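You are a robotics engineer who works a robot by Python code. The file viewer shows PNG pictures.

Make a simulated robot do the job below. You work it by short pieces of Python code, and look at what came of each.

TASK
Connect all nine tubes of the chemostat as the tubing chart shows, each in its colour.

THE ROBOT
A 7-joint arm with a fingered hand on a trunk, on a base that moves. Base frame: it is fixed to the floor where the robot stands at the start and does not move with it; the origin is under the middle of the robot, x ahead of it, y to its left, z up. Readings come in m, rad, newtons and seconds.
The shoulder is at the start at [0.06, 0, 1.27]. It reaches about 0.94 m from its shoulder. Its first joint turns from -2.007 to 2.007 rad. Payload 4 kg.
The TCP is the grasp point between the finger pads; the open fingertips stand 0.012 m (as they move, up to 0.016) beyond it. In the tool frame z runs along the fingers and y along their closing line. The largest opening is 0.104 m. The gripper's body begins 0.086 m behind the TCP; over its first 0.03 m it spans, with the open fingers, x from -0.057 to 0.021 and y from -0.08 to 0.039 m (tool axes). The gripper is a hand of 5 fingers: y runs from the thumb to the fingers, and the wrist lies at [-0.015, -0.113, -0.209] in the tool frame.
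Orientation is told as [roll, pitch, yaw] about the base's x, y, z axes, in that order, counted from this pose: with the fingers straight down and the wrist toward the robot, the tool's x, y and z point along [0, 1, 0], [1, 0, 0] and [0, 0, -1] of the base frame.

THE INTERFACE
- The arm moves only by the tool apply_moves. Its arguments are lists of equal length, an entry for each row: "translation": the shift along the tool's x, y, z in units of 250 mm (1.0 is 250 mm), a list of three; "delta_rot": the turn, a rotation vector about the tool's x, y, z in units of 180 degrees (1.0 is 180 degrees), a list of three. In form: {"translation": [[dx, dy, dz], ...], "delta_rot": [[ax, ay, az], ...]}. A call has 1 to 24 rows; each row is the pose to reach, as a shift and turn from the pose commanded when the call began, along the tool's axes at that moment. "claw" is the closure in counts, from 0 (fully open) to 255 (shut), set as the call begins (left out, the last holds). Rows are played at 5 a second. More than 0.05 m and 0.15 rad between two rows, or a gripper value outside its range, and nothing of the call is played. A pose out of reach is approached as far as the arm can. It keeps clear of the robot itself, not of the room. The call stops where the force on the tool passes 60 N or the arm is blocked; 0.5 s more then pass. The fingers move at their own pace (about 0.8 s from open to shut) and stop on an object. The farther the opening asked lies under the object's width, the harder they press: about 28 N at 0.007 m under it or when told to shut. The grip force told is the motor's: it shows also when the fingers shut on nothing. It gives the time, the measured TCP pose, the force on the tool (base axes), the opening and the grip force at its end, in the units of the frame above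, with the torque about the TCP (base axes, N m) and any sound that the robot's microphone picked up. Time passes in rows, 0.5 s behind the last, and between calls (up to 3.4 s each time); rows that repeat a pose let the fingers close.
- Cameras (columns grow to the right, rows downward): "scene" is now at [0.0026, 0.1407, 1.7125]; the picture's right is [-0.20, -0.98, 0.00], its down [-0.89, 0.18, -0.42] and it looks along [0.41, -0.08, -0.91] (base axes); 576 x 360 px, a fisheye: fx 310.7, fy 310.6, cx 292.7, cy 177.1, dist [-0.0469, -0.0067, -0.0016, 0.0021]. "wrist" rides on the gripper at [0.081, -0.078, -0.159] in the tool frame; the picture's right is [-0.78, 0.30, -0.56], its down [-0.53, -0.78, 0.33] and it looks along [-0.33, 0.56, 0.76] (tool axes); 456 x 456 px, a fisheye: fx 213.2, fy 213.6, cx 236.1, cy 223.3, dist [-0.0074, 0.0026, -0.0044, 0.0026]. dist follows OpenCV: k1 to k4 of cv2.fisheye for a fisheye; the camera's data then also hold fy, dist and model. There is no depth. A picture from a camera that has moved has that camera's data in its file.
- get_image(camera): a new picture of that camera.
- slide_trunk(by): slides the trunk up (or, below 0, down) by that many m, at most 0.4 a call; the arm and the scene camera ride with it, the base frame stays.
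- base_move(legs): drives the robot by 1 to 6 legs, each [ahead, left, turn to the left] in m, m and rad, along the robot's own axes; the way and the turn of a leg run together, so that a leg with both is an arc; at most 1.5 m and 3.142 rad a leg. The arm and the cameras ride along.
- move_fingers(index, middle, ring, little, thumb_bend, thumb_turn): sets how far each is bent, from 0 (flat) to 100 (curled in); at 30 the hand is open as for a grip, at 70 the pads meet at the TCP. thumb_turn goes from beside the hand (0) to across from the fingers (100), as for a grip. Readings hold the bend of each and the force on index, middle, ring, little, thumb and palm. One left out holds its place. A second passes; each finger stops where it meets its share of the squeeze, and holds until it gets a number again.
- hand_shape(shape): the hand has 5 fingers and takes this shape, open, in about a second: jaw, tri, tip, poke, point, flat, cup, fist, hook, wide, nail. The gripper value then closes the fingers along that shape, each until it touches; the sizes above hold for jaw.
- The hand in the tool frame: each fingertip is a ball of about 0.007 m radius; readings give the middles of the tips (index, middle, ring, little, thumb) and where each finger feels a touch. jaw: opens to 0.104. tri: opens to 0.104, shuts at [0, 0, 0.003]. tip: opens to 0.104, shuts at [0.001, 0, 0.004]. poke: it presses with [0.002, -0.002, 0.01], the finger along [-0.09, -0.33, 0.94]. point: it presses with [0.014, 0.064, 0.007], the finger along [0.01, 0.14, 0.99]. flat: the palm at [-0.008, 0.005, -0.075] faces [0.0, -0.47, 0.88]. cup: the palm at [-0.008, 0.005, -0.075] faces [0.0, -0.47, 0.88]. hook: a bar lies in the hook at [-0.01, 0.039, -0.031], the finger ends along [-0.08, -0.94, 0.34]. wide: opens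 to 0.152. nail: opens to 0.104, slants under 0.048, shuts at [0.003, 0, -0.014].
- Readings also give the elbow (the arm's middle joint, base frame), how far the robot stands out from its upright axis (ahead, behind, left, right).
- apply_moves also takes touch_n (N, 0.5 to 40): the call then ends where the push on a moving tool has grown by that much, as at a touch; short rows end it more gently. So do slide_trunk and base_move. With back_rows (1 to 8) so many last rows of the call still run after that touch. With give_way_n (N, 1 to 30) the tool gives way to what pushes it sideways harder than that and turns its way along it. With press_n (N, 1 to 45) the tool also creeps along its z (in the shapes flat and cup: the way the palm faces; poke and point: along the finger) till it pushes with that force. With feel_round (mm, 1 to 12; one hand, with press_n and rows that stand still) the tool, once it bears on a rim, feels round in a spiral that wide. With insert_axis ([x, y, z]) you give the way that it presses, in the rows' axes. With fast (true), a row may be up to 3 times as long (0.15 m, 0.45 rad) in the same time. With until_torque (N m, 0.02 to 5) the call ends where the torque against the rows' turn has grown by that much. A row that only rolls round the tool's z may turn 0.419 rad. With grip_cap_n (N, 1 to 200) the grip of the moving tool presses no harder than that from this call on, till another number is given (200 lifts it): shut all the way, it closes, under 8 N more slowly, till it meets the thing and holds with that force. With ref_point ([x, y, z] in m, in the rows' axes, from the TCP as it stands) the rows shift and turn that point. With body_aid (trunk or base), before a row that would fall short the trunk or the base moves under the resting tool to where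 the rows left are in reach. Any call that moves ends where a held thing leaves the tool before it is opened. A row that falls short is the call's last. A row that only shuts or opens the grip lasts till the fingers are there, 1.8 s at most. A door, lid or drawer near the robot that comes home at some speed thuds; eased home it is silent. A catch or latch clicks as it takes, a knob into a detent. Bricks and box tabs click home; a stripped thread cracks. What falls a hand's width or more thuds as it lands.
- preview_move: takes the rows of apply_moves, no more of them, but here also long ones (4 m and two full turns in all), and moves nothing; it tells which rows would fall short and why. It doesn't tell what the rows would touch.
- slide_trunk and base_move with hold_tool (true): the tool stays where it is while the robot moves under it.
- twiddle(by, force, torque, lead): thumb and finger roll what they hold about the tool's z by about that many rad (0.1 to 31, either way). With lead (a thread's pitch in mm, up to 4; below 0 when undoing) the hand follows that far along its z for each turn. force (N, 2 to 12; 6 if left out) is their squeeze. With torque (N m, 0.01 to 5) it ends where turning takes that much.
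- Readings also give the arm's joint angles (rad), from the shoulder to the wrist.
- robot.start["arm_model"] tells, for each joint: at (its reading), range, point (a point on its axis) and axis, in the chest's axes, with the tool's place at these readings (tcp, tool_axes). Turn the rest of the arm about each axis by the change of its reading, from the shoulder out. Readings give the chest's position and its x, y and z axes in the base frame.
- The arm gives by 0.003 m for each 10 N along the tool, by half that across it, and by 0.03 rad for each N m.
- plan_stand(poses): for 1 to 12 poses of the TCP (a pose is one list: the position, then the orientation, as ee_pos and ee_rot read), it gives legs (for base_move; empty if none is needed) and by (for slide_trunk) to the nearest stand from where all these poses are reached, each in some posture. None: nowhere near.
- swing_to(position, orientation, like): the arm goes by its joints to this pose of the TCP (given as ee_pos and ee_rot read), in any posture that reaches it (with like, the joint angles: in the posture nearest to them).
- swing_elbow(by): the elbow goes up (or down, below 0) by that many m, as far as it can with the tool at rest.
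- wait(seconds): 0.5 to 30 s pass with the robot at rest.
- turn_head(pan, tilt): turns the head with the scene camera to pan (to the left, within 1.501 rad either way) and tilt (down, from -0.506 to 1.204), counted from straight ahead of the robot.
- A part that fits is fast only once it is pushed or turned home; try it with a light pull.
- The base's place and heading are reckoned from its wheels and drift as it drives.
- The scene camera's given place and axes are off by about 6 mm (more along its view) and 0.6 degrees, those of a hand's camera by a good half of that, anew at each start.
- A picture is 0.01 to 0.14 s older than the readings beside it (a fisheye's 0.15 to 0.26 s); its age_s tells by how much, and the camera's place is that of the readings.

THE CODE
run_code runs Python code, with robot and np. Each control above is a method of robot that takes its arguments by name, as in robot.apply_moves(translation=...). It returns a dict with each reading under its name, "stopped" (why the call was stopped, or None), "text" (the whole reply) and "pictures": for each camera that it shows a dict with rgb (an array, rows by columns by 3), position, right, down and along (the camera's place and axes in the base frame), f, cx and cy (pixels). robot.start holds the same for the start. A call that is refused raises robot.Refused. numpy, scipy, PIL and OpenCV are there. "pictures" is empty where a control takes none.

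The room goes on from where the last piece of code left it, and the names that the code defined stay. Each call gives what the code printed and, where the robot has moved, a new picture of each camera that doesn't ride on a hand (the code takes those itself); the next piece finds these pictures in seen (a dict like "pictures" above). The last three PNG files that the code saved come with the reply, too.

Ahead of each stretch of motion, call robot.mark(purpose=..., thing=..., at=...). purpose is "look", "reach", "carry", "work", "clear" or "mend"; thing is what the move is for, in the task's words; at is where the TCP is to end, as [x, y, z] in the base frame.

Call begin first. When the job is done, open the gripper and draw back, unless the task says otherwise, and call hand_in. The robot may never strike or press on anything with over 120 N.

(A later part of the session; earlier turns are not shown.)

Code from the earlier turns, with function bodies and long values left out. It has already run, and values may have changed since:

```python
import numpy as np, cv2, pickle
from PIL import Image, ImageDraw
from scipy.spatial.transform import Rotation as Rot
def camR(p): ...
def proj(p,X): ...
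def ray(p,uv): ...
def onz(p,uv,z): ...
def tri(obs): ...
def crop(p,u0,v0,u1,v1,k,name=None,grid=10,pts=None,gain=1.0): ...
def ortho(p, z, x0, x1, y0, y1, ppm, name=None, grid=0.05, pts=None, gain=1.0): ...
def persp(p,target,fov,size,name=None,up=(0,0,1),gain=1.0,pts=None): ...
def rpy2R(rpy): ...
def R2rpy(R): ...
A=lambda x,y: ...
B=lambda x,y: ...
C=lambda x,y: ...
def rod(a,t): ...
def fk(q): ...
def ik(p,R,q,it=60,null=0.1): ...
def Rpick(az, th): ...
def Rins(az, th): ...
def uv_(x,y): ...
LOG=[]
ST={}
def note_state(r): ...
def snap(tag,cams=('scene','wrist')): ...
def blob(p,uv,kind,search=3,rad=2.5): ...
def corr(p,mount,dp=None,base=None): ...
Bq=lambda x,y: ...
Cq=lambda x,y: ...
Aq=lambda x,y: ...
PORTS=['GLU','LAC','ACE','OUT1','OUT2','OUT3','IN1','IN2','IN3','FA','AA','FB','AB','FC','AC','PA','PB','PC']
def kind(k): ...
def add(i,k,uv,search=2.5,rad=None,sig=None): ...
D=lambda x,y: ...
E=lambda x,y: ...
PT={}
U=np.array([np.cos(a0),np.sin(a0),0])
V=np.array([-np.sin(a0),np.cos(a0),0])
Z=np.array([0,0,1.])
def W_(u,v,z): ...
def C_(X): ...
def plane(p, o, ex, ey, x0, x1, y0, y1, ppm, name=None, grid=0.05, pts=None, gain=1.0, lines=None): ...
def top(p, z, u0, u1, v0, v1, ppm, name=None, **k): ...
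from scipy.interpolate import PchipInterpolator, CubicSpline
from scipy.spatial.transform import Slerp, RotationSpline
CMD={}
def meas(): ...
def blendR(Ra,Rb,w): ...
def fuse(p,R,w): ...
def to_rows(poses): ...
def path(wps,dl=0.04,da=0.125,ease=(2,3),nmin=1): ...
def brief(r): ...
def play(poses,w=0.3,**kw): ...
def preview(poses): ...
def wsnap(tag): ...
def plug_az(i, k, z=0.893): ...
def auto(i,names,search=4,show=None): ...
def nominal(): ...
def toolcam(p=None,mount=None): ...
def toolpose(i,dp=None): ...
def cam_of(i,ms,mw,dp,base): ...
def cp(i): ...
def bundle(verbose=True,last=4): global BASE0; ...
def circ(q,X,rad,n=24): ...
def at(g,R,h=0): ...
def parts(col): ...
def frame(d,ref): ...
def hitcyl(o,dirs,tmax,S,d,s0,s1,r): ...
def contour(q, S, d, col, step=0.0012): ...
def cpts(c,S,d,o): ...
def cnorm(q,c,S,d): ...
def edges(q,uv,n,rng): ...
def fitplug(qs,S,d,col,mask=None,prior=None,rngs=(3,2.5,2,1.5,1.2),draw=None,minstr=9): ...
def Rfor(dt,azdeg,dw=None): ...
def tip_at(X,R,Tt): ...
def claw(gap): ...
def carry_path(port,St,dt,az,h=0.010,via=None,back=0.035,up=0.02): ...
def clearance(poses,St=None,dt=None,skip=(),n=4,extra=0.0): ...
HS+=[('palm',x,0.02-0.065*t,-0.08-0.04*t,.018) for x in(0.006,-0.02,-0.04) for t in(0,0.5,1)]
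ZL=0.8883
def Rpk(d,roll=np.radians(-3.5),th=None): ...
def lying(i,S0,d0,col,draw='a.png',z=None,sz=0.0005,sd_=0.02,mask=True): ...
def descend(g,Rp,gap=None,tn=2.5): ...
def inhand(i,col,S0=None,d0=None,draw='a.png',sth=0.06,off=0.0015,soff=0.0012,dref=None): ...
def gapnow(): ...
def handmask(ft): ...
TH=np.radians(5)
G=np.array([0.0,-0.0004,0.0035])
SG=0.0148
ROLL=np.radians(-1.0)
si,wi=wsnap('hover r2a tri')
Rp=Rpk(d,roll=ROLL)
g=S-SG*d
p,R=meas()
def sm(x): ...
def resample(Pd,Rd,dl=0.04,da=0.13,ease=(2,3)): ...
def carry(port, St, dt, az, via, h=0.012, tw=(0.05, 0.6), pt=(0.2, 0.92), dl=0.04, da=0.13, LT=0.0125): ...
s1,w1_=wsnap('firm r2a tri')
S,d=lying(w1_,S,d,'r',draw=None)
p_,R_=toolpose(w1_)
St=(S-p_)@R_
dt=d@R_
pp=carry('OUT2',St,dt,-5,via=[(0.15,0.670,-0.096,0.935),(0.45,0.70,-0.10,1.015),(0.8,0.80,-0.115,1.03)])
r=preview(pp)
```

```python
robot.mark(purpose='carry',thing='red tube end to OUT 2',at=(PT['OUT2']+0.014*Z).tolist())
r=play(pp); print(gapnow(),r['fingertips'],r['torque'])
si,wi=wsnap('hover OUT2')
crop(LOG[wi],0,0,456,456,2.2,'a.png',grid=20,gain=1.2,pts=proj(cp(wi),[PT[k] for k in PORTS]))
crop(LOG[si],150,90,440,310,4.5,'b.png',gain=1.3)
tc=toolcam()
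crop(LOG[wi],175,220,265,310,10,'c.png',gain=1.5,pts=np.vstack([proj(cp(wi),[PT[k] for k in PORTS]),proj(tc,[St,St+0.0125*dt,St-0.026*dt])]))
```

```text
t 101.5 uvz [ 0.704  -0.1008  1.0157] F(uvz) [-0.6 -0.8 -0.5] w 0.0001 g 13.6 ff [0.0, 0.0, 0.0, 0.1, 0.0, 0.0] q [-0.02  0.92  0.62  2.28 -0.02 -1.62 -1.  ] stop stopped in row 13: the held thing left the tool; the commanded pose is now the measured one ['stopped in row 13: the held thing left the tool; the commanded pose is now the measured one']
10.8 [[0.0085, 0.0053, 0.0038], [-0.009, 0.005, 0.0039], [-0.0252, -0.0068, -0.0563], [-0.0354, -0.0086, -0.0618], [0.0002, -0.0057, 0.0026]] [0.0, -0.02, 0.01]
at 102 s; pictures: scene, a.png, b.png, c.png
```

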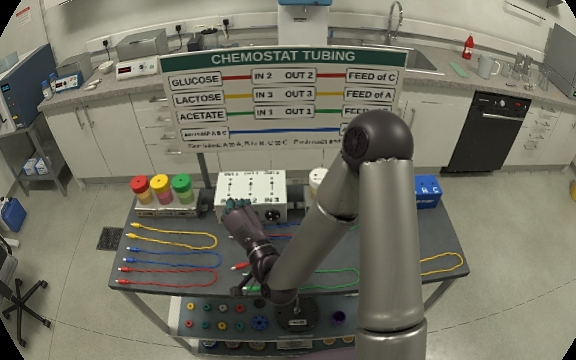

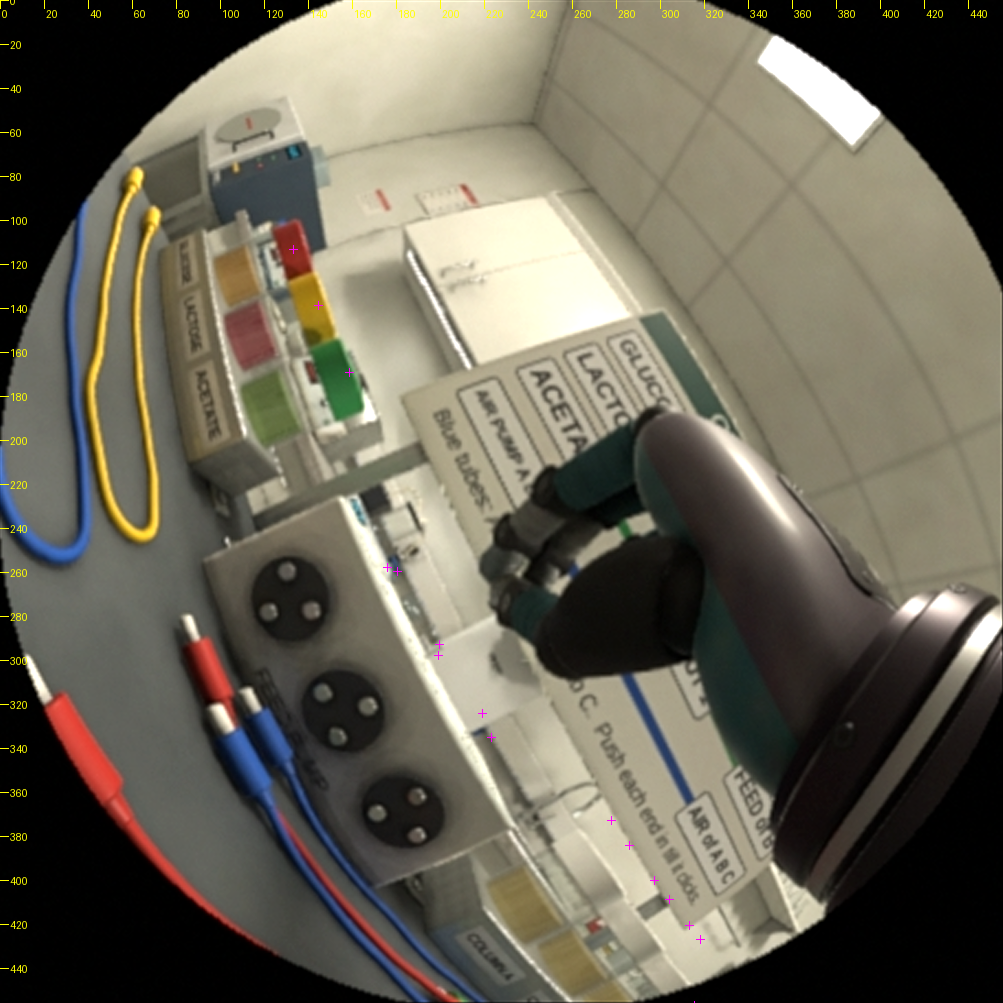

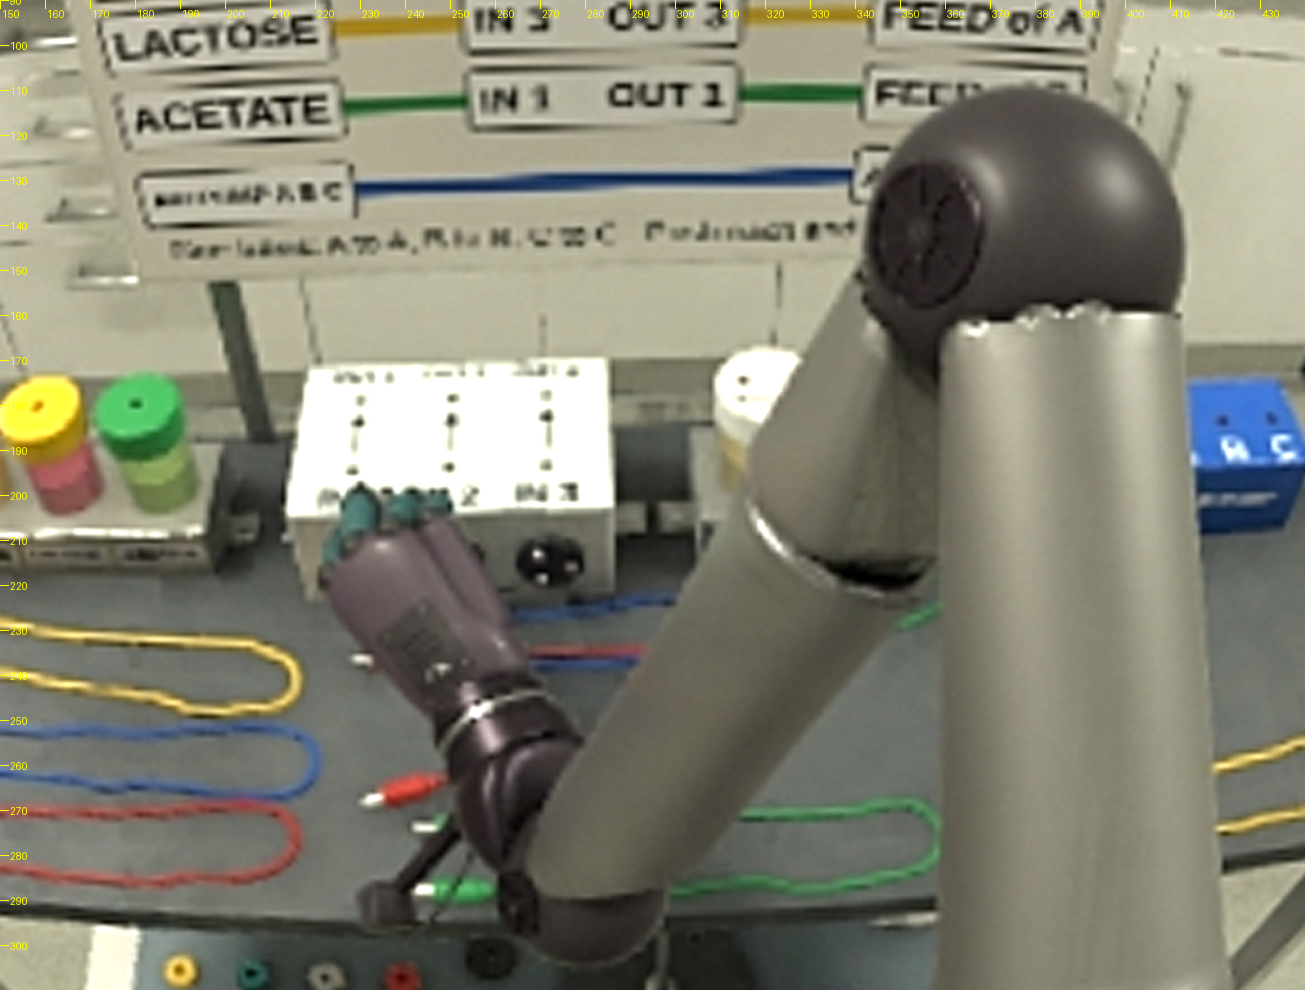

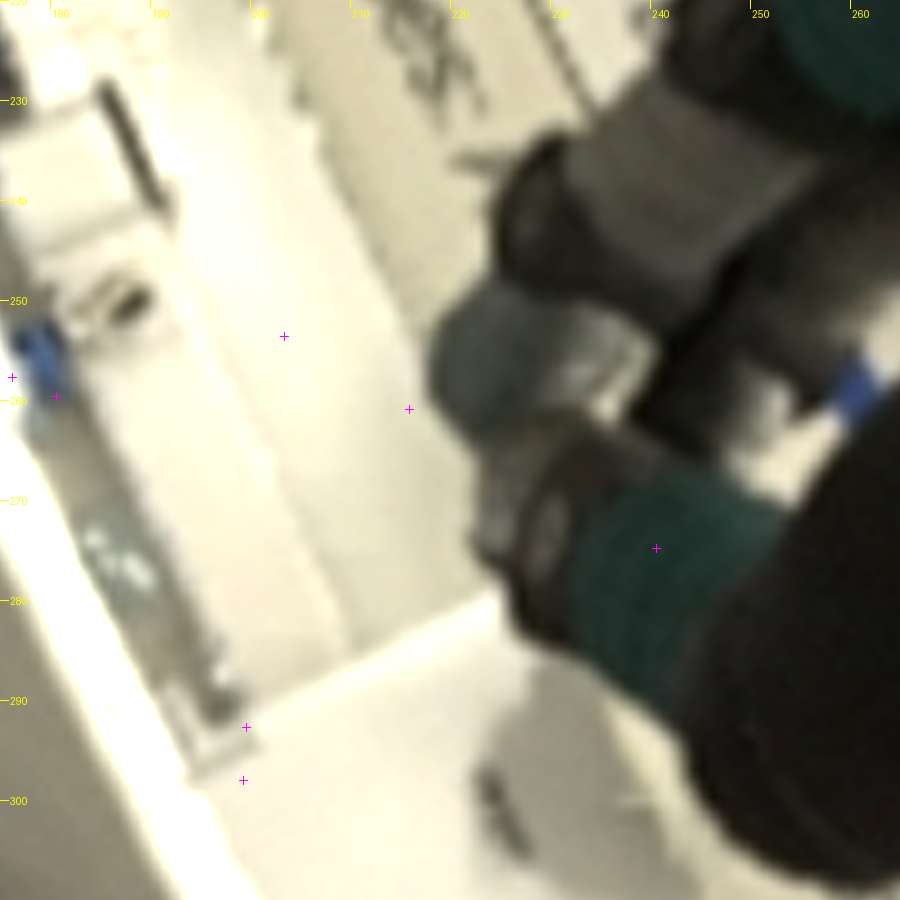

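```python
a_=np.radians(107); d=np.cos(a_)*U+np.sin(a_)*V; S=W_(0.617,-0.085,ZL)
Rp=Rpk(d,roll=ROLL); g=S-SG*d; g[2]=0.8885
robot.mark(purpose='mend',thing='red tube, front end',at=(g-Rp@G).tolist())
pp=path([at(g,Rp,0.07)]); clearance(pp); r=preview(pp)
r=play(pp,claw=claw(0.019),grip_cap_n=8); print(r['fingertips'])
si,wi=wsnap('hover r2b')
top(cp(wi),0.887,0.53,0.80,-0.25,0.05,4000,'a.png',grid=0.01,gain=1.3)
top(cp(si),0.886,0.52,0.82,-0.75,0.3,1350,'b.png',gain=1.2)
```

```text
clearance: ['pump/ttip row0 63mm', 'table/mtip row11 69mm', 'bA/idip row0 168mm', 'brack/itip row0 171mm']
12 rows; every row is in reach
fingertips at the last pose, as now bent (base frame): [[0.612, 0.148, 0.96], [0.622, 0.133, 0.958], [0.626, 0.109, 1.016], [0.632, 0.099, 1.021], [0.609, 0.134, 0.96]]
t 104.6 uvz [ 0.6223 -0.0979  0.9623] F(uvz) [ 0.9  0.1 -0.9] w 0.0173 g 0.1 ff [0.0, 0.1, 0.0, 0.1, 0.1, 0.0] q [ 0.26  0.62  1.05  2.18  1.32 -0.61 -1.26] stop None []
   err mm [0.6 1.5 0.3] mrad [-1.1  1.  -2.7]
[[0.0084, 0.0164, 0.0041], [-0.0095, 0.0171, 0.0039], [-0.0252, -0.0068, -0.0563], [-0.0364, -0.0077, -0.0619], [0.0004, -0.0172, 0.0035]]
at 105 s; pictures: scene, a.png, b.png
```

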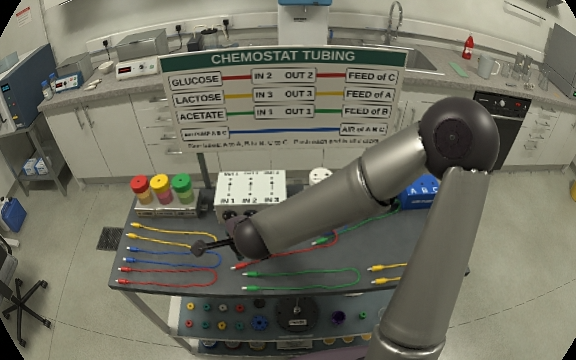

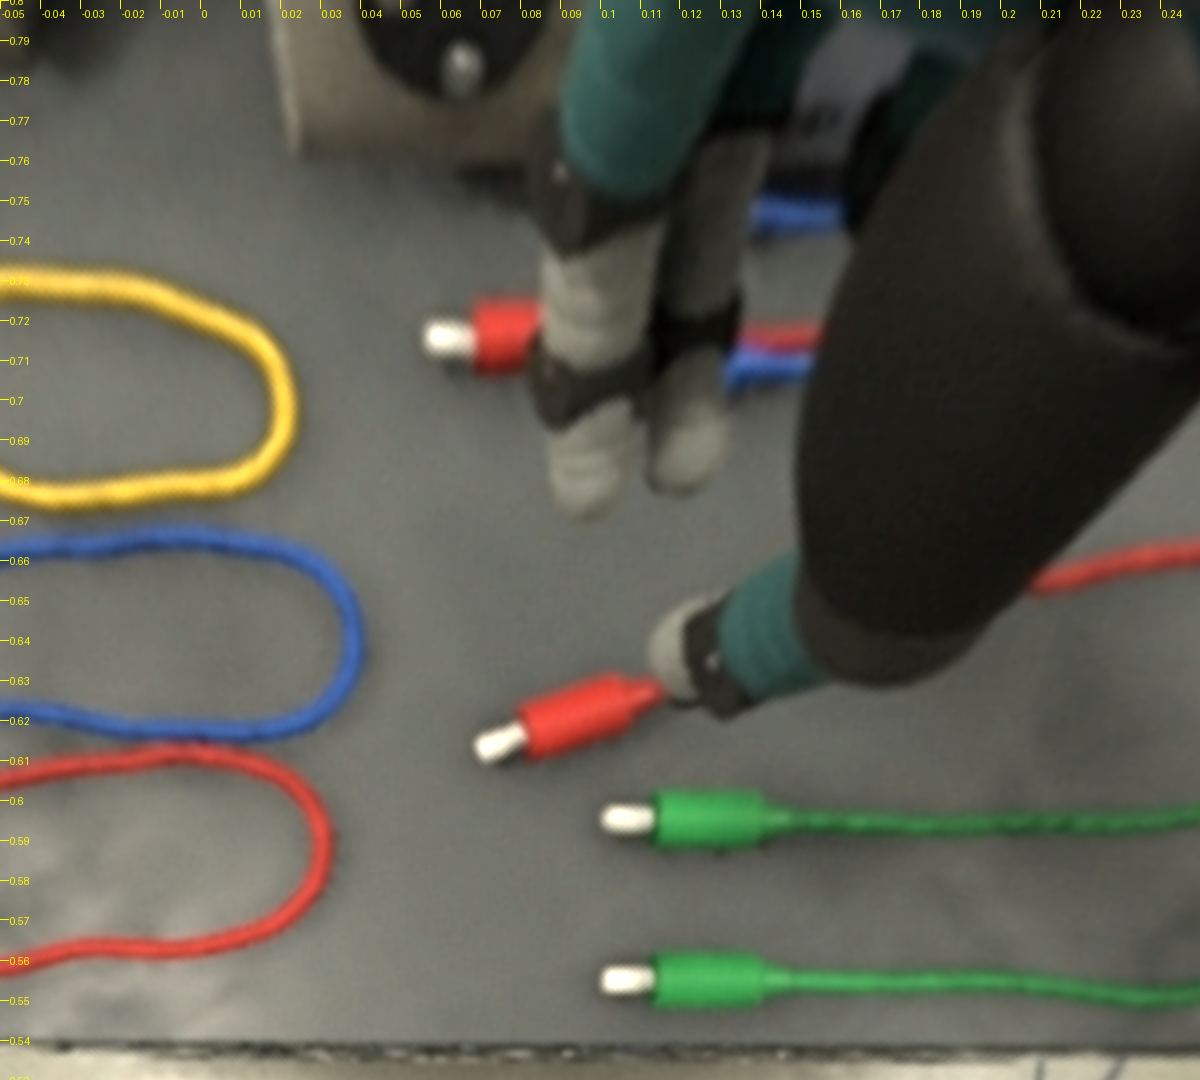

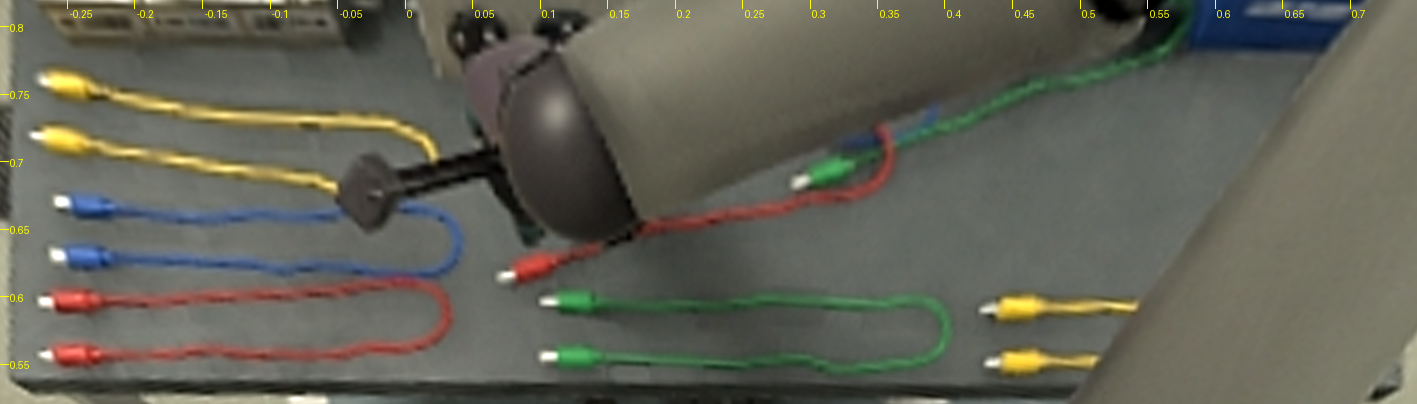

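```python
S,d=lying(wi,W_(0.6165,-0.081,ZL),d,'r',draw=None); d[2]=0; d/=np.linalg.norm(d)
p_,R_=toolpose(wi); fuse(p_,R_,0.7)
Rp=Rpk(d,roll=ROLL); g=S-0.0140*d; g[2]=0.8885
r=play(path([at(g,Rp,0.012)],ease=(1,2)))
r=descend(g,Rp,tn=2.5)
r=play([(CMD['p'],CMD['R'])]*4,claw=255,grip_cap_n=8,press_n=4); print(gapnow())
r=play([(CMD['p'],CMD['R'])]*2,grip_cap_n=20,press_n=4); print(gapnow())
EXP=[]
def watch(tag):
    i=len(LOG); snap(tag,('wrist',)); b=blob(LOG[i],(209,258),'white',7,8)
    ft=np.array(ST['fingertips']); EXP.append(i)
    print('   ',tag,i,'t',ST['time'],'gap',gapnow(),'tip px',None if b is None else np.round(b[0],2),'tips',(ft[[0,1,4]]*1000).round(1).tolist(),'Tq(tool)',np.round(np.array(ST['torque'])@rpy2R(ST['ee_rot']),3))
watch('closed')
P0_,R0_=CMD['p'].copy(),CMD['R'].copy(); ax=np.cross(d,-Z)
r=play(path([(P0_+0.022*Z,R0_)],dl=0.01,ease=(1,1))); watch('lift')
g0=gapnow()
for ang in (12,24):
    r=play(path([(P0_+0.024*Z,Rot.from_rotvec(np.radians(ang)*ax).as_matrix()@R0_)],da=0.08,ease=(1,1))); watch('pitch%d'%ang)
    if r['stopped'] or gapnow()<g0-1.5: break
for k in range(3):
    if gapnow()<g0-1.5: break
    r=note_state(robot.wait(seconds=0.5)); watch('wait')
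r=play(path([(P0_+0.004*Z,R0_)],da=0.12,dl=0.012,ease=(1,1))); watch('back')
I=Image.new('RGB',(1440,720))
for j,i in enumerate(EXP[:8]): I.paste(crop(LOG[i],190,235,262,307,5,gain=1.5),(360*(j%4),360*(j//4)))
I.save('a.png')
```

```text
lying S [ 0.6164 -0.0809  0.8877] az 109.3 el -0.9 cost 0.68
t 105.6 uvz [ 0.621  -0.0947  0.9031] F(uvz) [0.  0.1 0.3] w 0.0173 g 0.1 ff [0.1, 0.1, 0.0, 0.0, 0.0, 0.0] q [ 0.19  0.82  0.95  2.18  1.02 -0.68 -1.09] stop None []
   err mm [-0.4 -0.4 -0.9] mrad [-5.3  2.6 -5.6]
t 107.9 uvz [ 0.6213 -0.0947  0.8932] F(uvz) [-0.5 -0.1 -0.4] w 0.0211 g 0.1 ff [0.0, 0.1, 0.0, 0.1, 0.0, 0.0] q [ 0.19  0.87  0.95  2.17  0.97 -0.72 -1.08] stop stopped in row 8: the force on the tool changed by as much as was asked; the commanded pose now lies on the row's line, as far along as the tool got ["stopped in row 8: the force on the tool changed by as much as was asked; the commanded pose now lies on the row's line, as far along as the tool got"]
pinch centre [ 0.6209 -0.0945  0.8897] off goal mm [-0.1 -0.4  1.2]
t 109.9 uvz [ 0.6207 -0.0949  0.8924] F(uvz) [0.6 0.1 5. ] w 0.0108 g 8.2 ff [3.3, 6.1, 0.0, 0.1, 7.5, 0.1] q [ 0.19  0.88  0.94  2.17  0.96 -0.72 -1.08] stop None ['mean force: [0.13, 0.17, 3.92]', 'touch: [[0.0081, 0.0036, 0.0046], [-0.0099, 0.0063, 0.0065], -, -, [-0.0001, -0.0079, 0.0035]]']
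22.2
t 110.6 uvz [ 0.6206 -0.0948  0.8924] F(uvz) [0.3 1.5 4.3] w 0.0094 g 19.5 ff [9.3, 11.0, 0.0, 0.0, 18.6, 0.1] q [ 0.19  0.88  0.94  2.17  0.96 -0.72 -1.08] stop None ['mean force: [0.04, 0.0, 3.27]', 'touch: [[0.0095, 0.0061, 0.0043], [-0.0095, 0.0058, 0.0049], -, -, [0.0001, -0.0075, 0.0028]]']
22.2
    closed 89 t 110.6 gap 22.2 tip px [209.82 257.28] tips [[8.7, 9.9, 4.1], [-9.7, 9.9, 2.9], [1.1, -12.3, 1.7]] Tq(tool) [-0.031 -0.026  0.007]
t 111.8 uvz [ 0.6211 -0.0933  0.913 ] F(uvz) [ 0.4 -0.3  0.5] w 0.0085 g 19.6 ff [8.8, 8.5, 0.0, 0.0, 17.1, 0.1] q [ 0.2   0.8   0.97  2.18  1.06 -0.68 -1.12] stop None ['touch: [[0.0086, 0.0065, 0.0037], [-0.0096, 0.0053, 0.0033], -, -, [0.0004, -0.0081, 0.0027]]']
   err mm [ 0.5  1.5 -1.4] mrad [-0.7  0.8  0. ]
    lift 90 t 111.8 gap 22.2 tip px [209.17 257.12] tips [[8.7, 9.9, 4.1], [-9.3, 9.8, 3.7], [1.1, -12.3, 1.7]] Tq(tool) [ 0.032 -0.002 -0.047]
t 113.0 uvz [ 0.6212 -0.0953  0.9152] F(uvz) [ 0.8  1.3 -0.4] w 0.0085 g 19.7 ff [8.7, 8.4, 0.0, 0.0, 17.1, 0.0] q [ 0.02  0.76  0.91  2.13  1.23 -0.83 -1.27] stop None ['touch: [[0.0088, 0.0073, 0.0043], [-0.0094, 0.0043, 0.004], -, -, [0.0001, -0.0082, 0.0037]]']
   err mm [ 0.6 -0.4 -1.2] mrad [0.7 4.4 6.2]
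    pitch12 91 t 113.0 gap 22.2 tip px [209.25 257.  ] tips [[8.7, 9.9, 4.1], [-9.3, 9.8, 3.7], [1.1, -12.3, 1.7]] Tq(tool) [-0.014  0.015 -0.008]
t 114.3 uvz [ 0.6211 -0.0932  0.9155] F(uvz) [-0.1 -0.6 -0.4] w 0.0085 g 20.0 ff [8.7, 8.5, 0.1, 0.0, 16.9, 0.1] q [-0.15  0.78  0.84  2.07  1.33 -1.03 -1.38] stop None ['touch: [[0.0093, 0.0065, 0.0032], [-0.0089, 0.0048, 0.0035], -, -, [0.0, -0.0077, 0.0043]]']
   err mm [ 0.4  1.7 -0.9] mrad [1.3 1.4 6.3]
    pitch24 92 t 114.3 gap 22.2 tip px [209.63 257.16] tips [[8.7, 9.9, 4.1], [-9.3, 9.8, 3.7], [1.1, -12.3, 1.7]] Tq(tool) [ 0.001  0.014 -0.   ]
    wait 93 t 114.8 gap 22.2 tip px [209.65 257.13] tips [[8.7, 9.9, 4.1], [-9.3, 9.8, 3.7], [1.1, -12.3, 1.7]] Tq(tool) [-0.024 -0.013 -0.024]
    wait 94 t 115.3 gap 22.2 tip px [209.62 257.12] tips [[8.7, 9.9, 4.1], [-9.3, 9.8, 3.7], [1.1, -12.3, 1.7]] Tq(tool) [-0.003  0.007  0.012]
    wait 95 t 115.8 gap 22.2 tip px [209.62 257.12] tips [[8.7, 9.9, 4.1], [-9.3, 9.8, 3.7], [1.1, -12.3, 1.7]] Tq(tool) [-0.003  0.05   0.002]
t 117.3 uvz [ 0.6196 -0.0945  0.8954] F(uvz) [1.  0.1 0.1] w 0.0085 g 20.6 ff [8.3, 8.4, 0.0, 0.1, 16.9, 0.0] q [ 0.18  0.85  0.92  2.18  0.96 -0.7  -1.05] stop None ['touch: [[0.0092, 0.0051, 0.0049], [-0.0089, 0.0052, 0.0044], -, -, [0.0001, -0.0082, 0.0041]]']
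   err mm [-1.1  0.3 -1. ] mrad [ 2.7 -1.6  4. ]
    back 96 t 117.3 gap 22.2 tip px [209.51 257.49] tips [[8.7, 9.9, 4.1], [-9.3, 9.8, 3.7], [1.1, -12.3, 1.7]] Tq(tool) [-0.015  0.001  0.009]
at 117 s; pictures: scene, a.png
```

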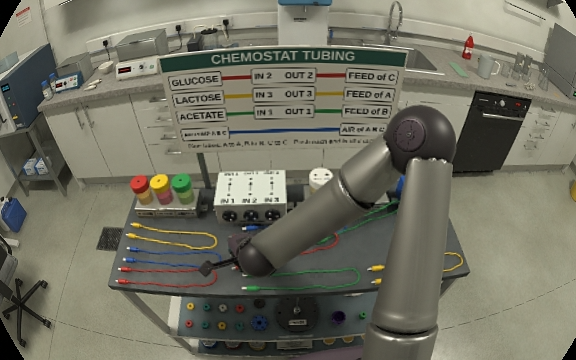

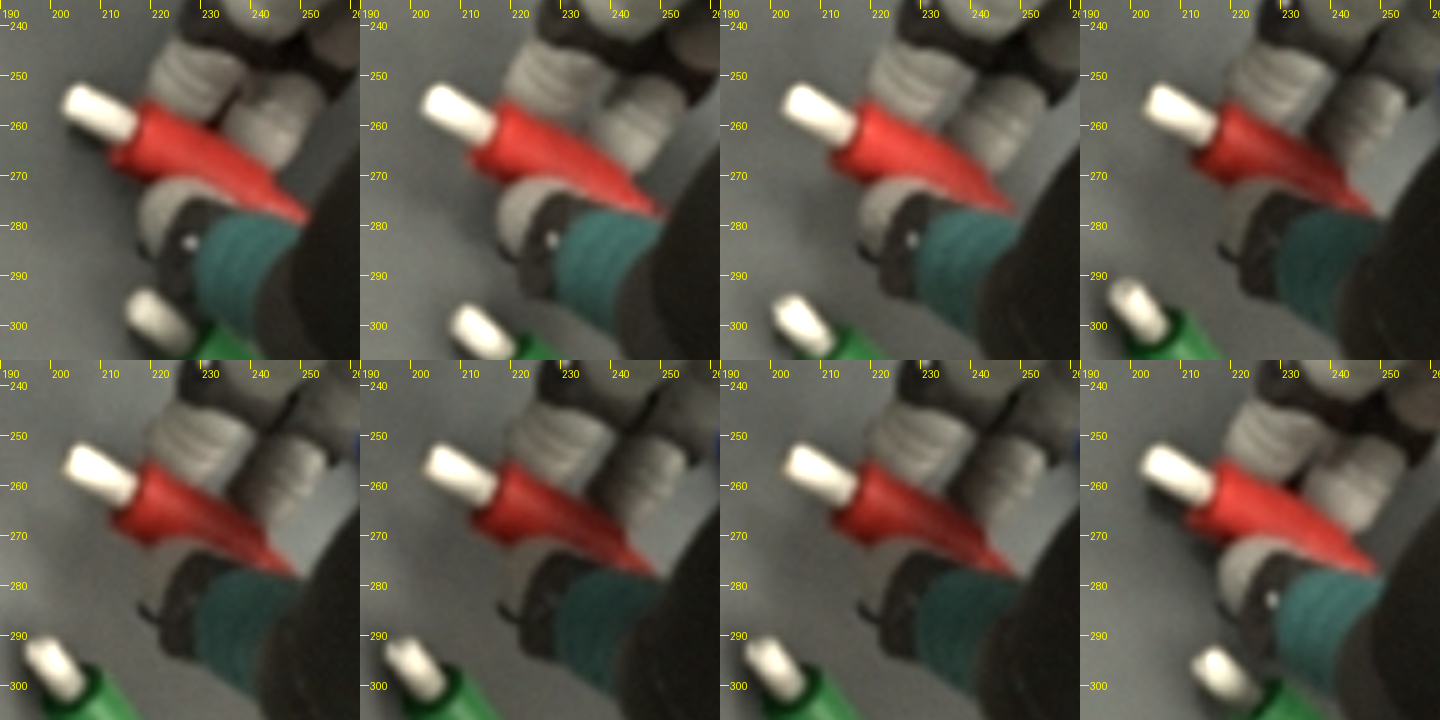

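```python
EXP=[]
def orient(tw,pt): return Rot.from_rotvec(np.radians(pt)*ax).as_matrix()@Rot.from_rotvec(np.radians(-tw)*d).as_matrix()@R0_
def moved():
    b=blob(LOG[EXP[-1]],(209,258),'white',7,8)
    return abs(gapnow()-22.2)>0.9 or (b is not None and np.linalg.norm(b[0]-[209.5,257.2])>1.6)
clearance([(P0_+h*Z,orient(t,0)) for t,h in ((15,0.02),(30,0.028),(45,0.04),(60,0.06))])
for t,h in ((15,0.02),(30,0.028),(45,0.04),(60,0.06)):
    r=play(path([(P0_+h*Z,orient(t,0))],da=0.1,dl=0.012,ease=(1,1))); watch('twist%d'%t)
    if r['stopped'] or moved(): break
if not r['stopped']:
    r=note_state(robot.wait(seconds=0.5)); brief(r); watch('wait')
si,wi=wsnap('twist')
I=Image.new('RGB',(1440,720))
for j,i in enumerate(EXP[:8]): I.paste(crop(LOG[i],190,235,262,307,5,gain=1.5),(360*(j%4),360*(j//4)))
I.save('a.png')
crop(LOG[wi],0,0,456,456,2.2,'b.png',grid=20,gain=1.2)
```

```text
clearance: ['table/ttip row0 16mm', 'pump/mpip row0 107mm', 'brack/idip row0 182mm', 'vrack/lpip row0 199mm']
t 118.4 uvz [ 0.6215 -0.0961  0.9114] F(uvz) [ 0.7 -0.4 -0.3] w 0.0085 g 19.8 ff [8.0, 8.7, 0.0, 0.0, 16.5, 0.1] q [ 0.2   0.93  0.96  2.31  0.56 -1.   -0.79] stop None ['touch: [[0.0087, 0.0056, 0.0042], [-0.0087, 0.0055, 0.0036], -, -, [-0.0002, -0.0076, 0.0044]]']
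   err mm [ 0.9 -1.2 -1. ] mrad [-0.2  0.9 -0.6]
    twist15 97 t 118.4 gap 21.8 tip px [208.93 256.82] tips [[8.7, 9.9, 4.1], [-9.3, 9.8, 3.7], [0.3, -11.9, 1.7]] Tq(tool) [ 0.012 -0.02   0.016]
t 119.7 uvz [ 0.6213 -0.0967  0.9201] F(uvz) [-0.3 -0.4 -0.6] w 0.0084 g 19.8 ff [7.4, 8.7, 0.1, 0.0, 15.7, 0.1] q [ 0.13  1.06  0.85  2.39  0.24 -1.38 -0.64] stop None ['touch: [[0.0093, 0.0065, 0.0051], [-0.0087, 0.0054, 0.004], -, -, [0.0002, -0.0076, 0.0042]]']
   err mm [ 0.7 -1.9 -0.3] mrad [ 0.7 -3.9 -1.2]
    twist30 98 t 119.7 gap 21.7 tip px [208.   256.12] tips [[9.0, 9.7, 3.0], [-9.3, 9.8, 3.7], [0.3, -11.9, 1.7]] Tq(tool) [-0.007 -0.    -0.013]
t 120.2 uvz [ 0.6212 -0.0967  0.9198] F(uvz) [0.1 0.2 0.1] w 0.0084 g 20.3 ff [7.5, 8.5, 0.1, 0.0, 15.7, 0.0] q [ 0.13  1.06  0.85  2.39  0.24 -1.39 -0.64] stop None ['mean force: [0.08, -0.22, -0.19]', 'touch: [[0.0097, 0.0058, 0.0047], [-0.0089, 0.0052, 0.0044], -, -, [-0.0003, -0.0082, 0.0041]]']
    wait 99 t 120.2 gap 21.7 tip px [208.04 256.09] tips [[9.0, 9.7, 3.0], [-9.3, 9.8, 3.7], [0.3, -11.9, 1.7]] Tq(tool) [ 0.032  0.05  -0.002]
at 120 s; pictures: scene, a.png, b.png
```

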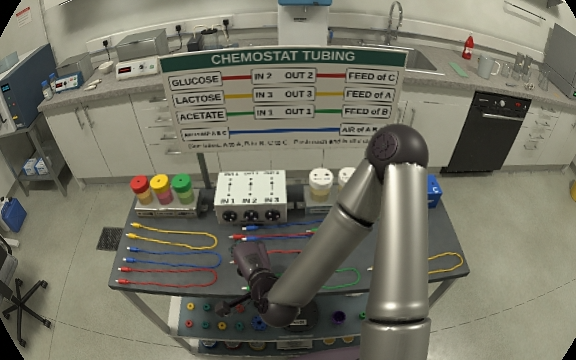

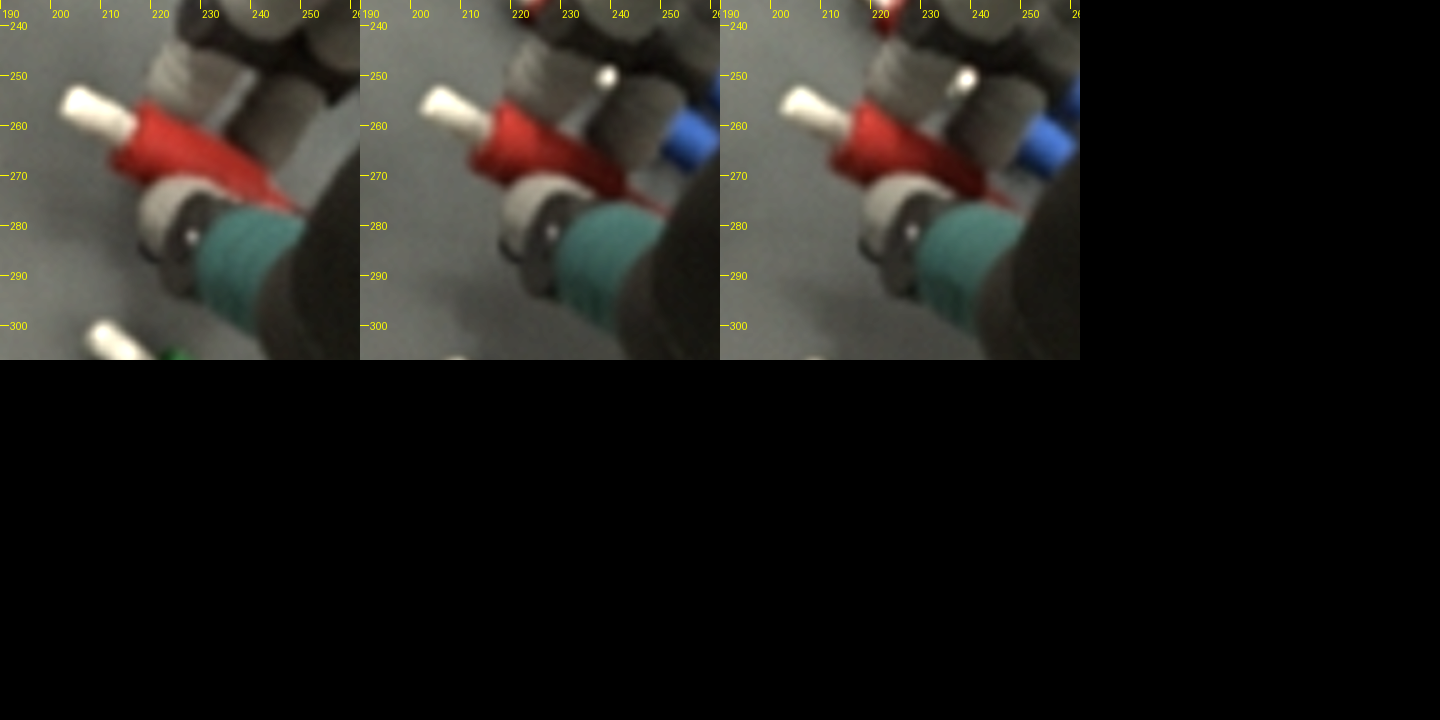

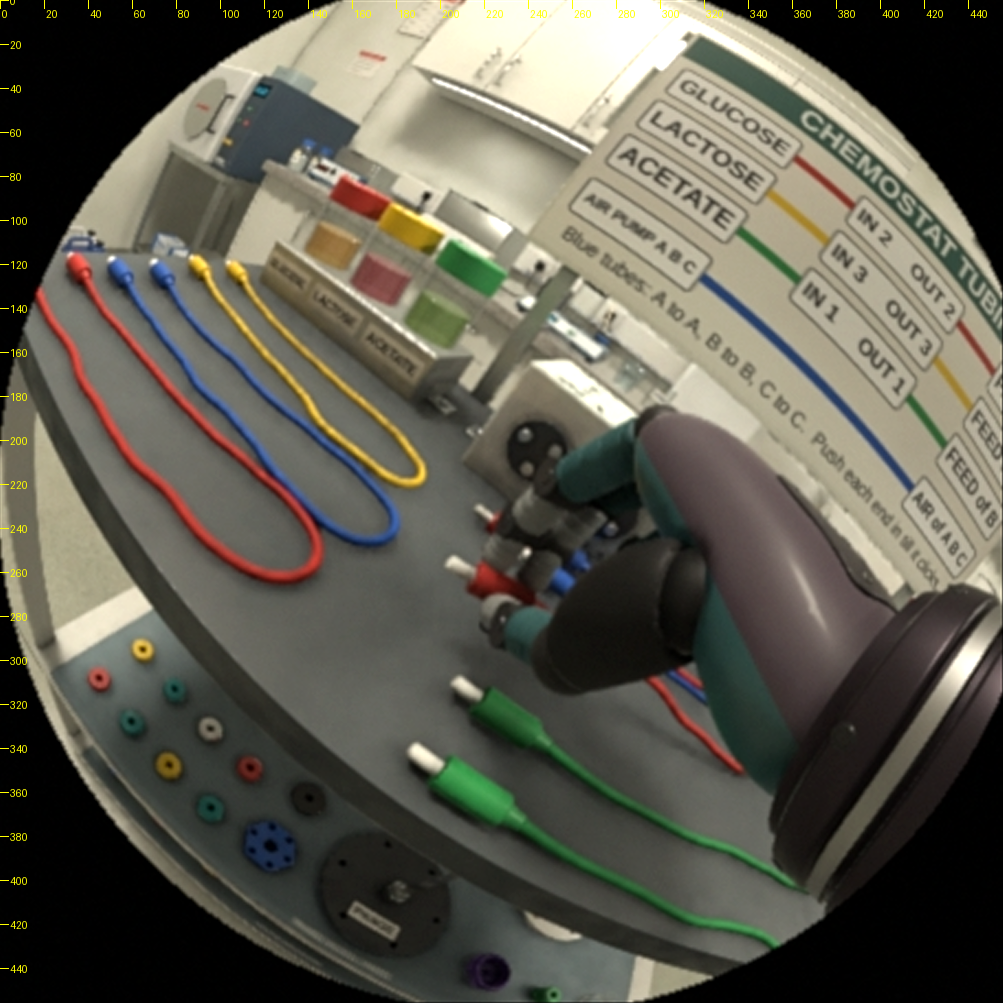

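```python
def pxfit(i,col,S0,d0):
    # outline fit with depth along the view held fixed; gives pixel places of tip end and shoulder and the slope
    q=toolcam(LOG[i]); vd=S0-q['position']; vd/=np.linalg.norm(vd)
    prior=lambda S,d: np.array([(S-S0)@vd/0.0001,(d-d0)@vd/0.003])
    S,d,sd,c=fitplug([q],S0,d0,col,mask=handmask(LOG[i]['st']['fingertips']),prior=prior,rngs=(2.5,2,1.5,1.2))
    uv=proj(q,[S+0.012*d,S,S-0.026*d]); return uv,c
S0=np.array([0.0135,-0.0015,0.005]); d0=np.array([0.995,0.03,0.09])
for i in range(89,100):
    uv,c=pxfit(i,'r',S0,d0); print(i,LOG[i]['tag'],np.round(uv.ravel(),2),round(c,2))
I=Image.new('RGB',(1400,1400))
for j,i in enumerate((90,95,96,99)): I.paste(crop(LOG[i],196,240,260,304,700/64,gain=2.0,grid=5),(700*(j%2),700*(j//2)))
I.save('a.png')
```

```text
89 closed [203.8  254.16 215.82 261.   240.59 274.65] 0.42
90 lift [204.07 254.47 216.   261.46 240.57 275.41] 0.48
91 pitch12 [204.31 254.46 216.19 261.52 240.67 275.62] 0.63
92 pitch24 [203.73 254.34 215.68 261.3  240.3  275.21] 0.75
93 wait [204.54 254.65 216.43 261.69 240.91 275.75] 0.73
94 wait [204.57 254.61 216.42 261.7  240.84 275.88] 0.72
95 wait [204.53 254.69 216.4  261.76 240.86 275.87] 0.78
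96 back [203.58 254.34 215.57 261.24 240.27 275.03] 0.55
97 twist15 [204.06 254.51 215.92 261.61 240.36 275.8 ] 0.68
98 twist30 [203.69 255.11 215.68 261.99 240.39 275.72] 0.34
99 wait [203.71 255.21 215.72 262.06 240.46 275.73] 0.32
at 120 s; pictures: a.png
```

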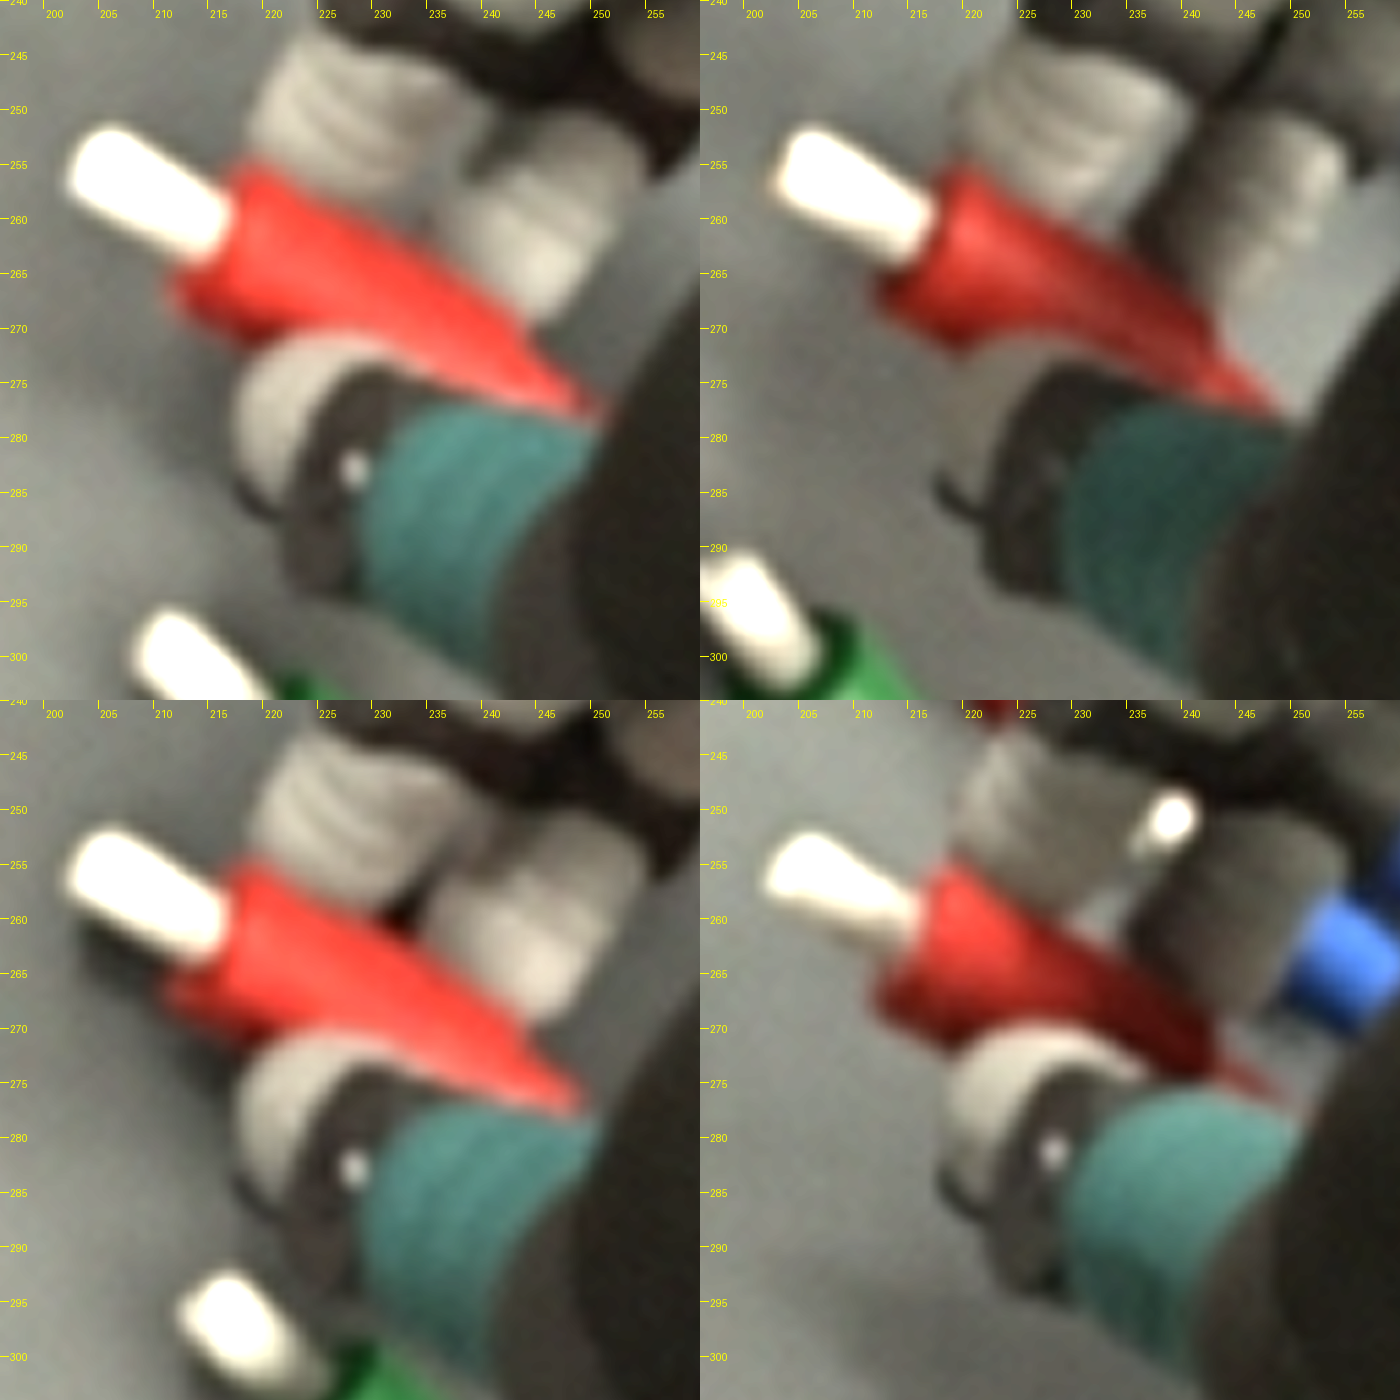

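```python
def sample(n):
    T=[];F=[];TC=[];FF=[]
    for k in range(n):
        r=note_state(robot.wait(seconds=0.5)); R=rpy2R(r['ee_rot'])
        T.append(np.array(r['torque'])@R); F.append(r['mean force'] if 'mean force' in r else r['contact_force']); FF.append(r['finger forces'])
        tc_=r.get('touch')
        if tc_ is not None and all(isinstance(tc_[j],(list,tuple)) for j in (0,1,4)): TC.append([tc_[j] for j in (0,1,4)])
        if r['stopped']: print(r['stopped']); break
        if gapnow()<19: break
    T=np.array(T); print('n',len(T),'torque(tool)',T.mean(0),'+-',T.std(0)/np.sqrt(len(T)),'F',C_(np.mean(F,0)),'gap',gapnow(),'ff',np.round(np.mean(FF,0),1))
    if TC: print('  touch mean',(np.mean(TC,0)*1000).round(1).tolist(),'tips',(np.array(ST['fingertips'])[[0,1,4]]*1000).round(1).tolist())
    return r
r=sample(12); print([k for k in r.keys()]); print(r.get('touch'))
EXP=[]; watch('held30'); print(np.round(pxfit(EXP[-1],'r',S0,d0)[0].ravel(),2))
```

```text
n 12 torque(tool) [-0.0003 -0.0085 -0.0042] +- [0.0043 0.0053 0.0062] F [ 0.0643 -0.0121 -0.1292] gap 21.7 ff [ 7.5  8.6  0.   0.  15.7  0. ]
  touch mean [[9.1, 6.1, 5.0], [-9.1, 4.9, 4.1], [0.1, -8.1, 4.0]] tips [[9.0, 9.7, 3.0], [-9.3, 9.8, 3.7], [0.3, -11.9, 1.7]]
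['stopped', 'text', 'time', 'ee_pos', 'ee_rot', 'contact_force', 'mean force', 'torque', 'width', 'grasp_force', 'shape', 'bend', 'finger forces', 'fingertips', 'touch', 'joint angles', 'elbow', 'trunk travel left (down, up)', 'robot x, y, heading', 'stands out', 'chest position', 'chest axes', 'head pan, tilt', 'pictures']
[[0.009, 0.0065, 0.0053], [-0.0094, 0.0053, 0.004], None, None, [-0.001, -0.008, 0.0046]]
    held30 102 t 126.3 gap 21.7 tip px [208.08 256.03] tips [[9.0, 9.7, 3.0], [-9.3, 9.8, 3.7], [0.3, -11.9, 1.7]] Tq(tool) [-0.002 -0.034  0.002]
[203.73 255.16 215.71 262.05 240.41 275.79]
at 126 s; pictures: scene
```

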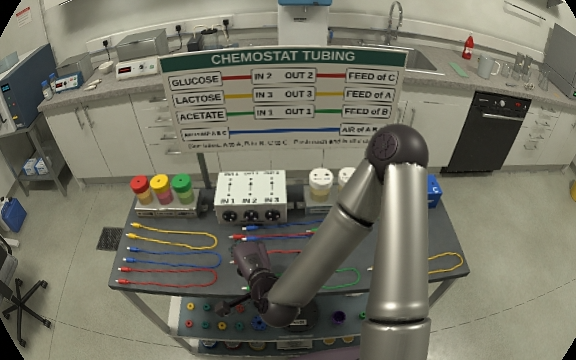

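```python
EXP=[]
pp=path([(P0_+0.022*Z,orient(0,0))],da=0.025,dl=0.012,ease=(1,1)); print(len(pp))
r=play(pp); watch('slowback'); print(np.round(pxfit(EXP[-1],'r',S0,d0)[0].ravel(),2))
r=sample(4)
I=Image.new('RGB',(1400,700))
for j,i in enumerate((90,EXP[-1])): I.paste(crop(LOG[i],196,240,260,304,700/64,gain=2.0,grid=5),(700*(j%2),700*(j//2)))
I.save('a.png')
```

```text
22
t 128.8 uvz [ 0.6203 -0.0953  0.918 ] F(uvz) [ 0.6 -0.4 -0.4] w 0.0003 g 16.1 ff [0.0, 0.1, 0.1, 0.0, 0.0, 0.0] q [ 0.2   0.93  0.96  2.34  0.51 -1.07 -0.75] stop stopped in row 11: the held thing left the tool; the commanded pose is now the measured one ['stopped in row 11: the held thing left the tool; the commanded pose is now the measured one']
    slowback 103 t 128.8 gap 11.0 tip px [203.83 268.68] tips [[9.1, 4.8, 3.4], [-7.6, 4.4, 4.0], [0.6, -6.4, 2.7]] Tq(tool) [ 0.004 -0.017  0.026]
[205.68 251.84 216.2  260.81 237.93 278.86]
n 1 torque(tool) [-0.0264  0.0084 -0.0207] +- [0. 0. 0.] F [ 0.1972 -0.1536 -0.13  ] gap -2.4 ff [0.  0.  0.1 0.1 0.1 0. ]
at 129 s; pictures: scene, a.png
```

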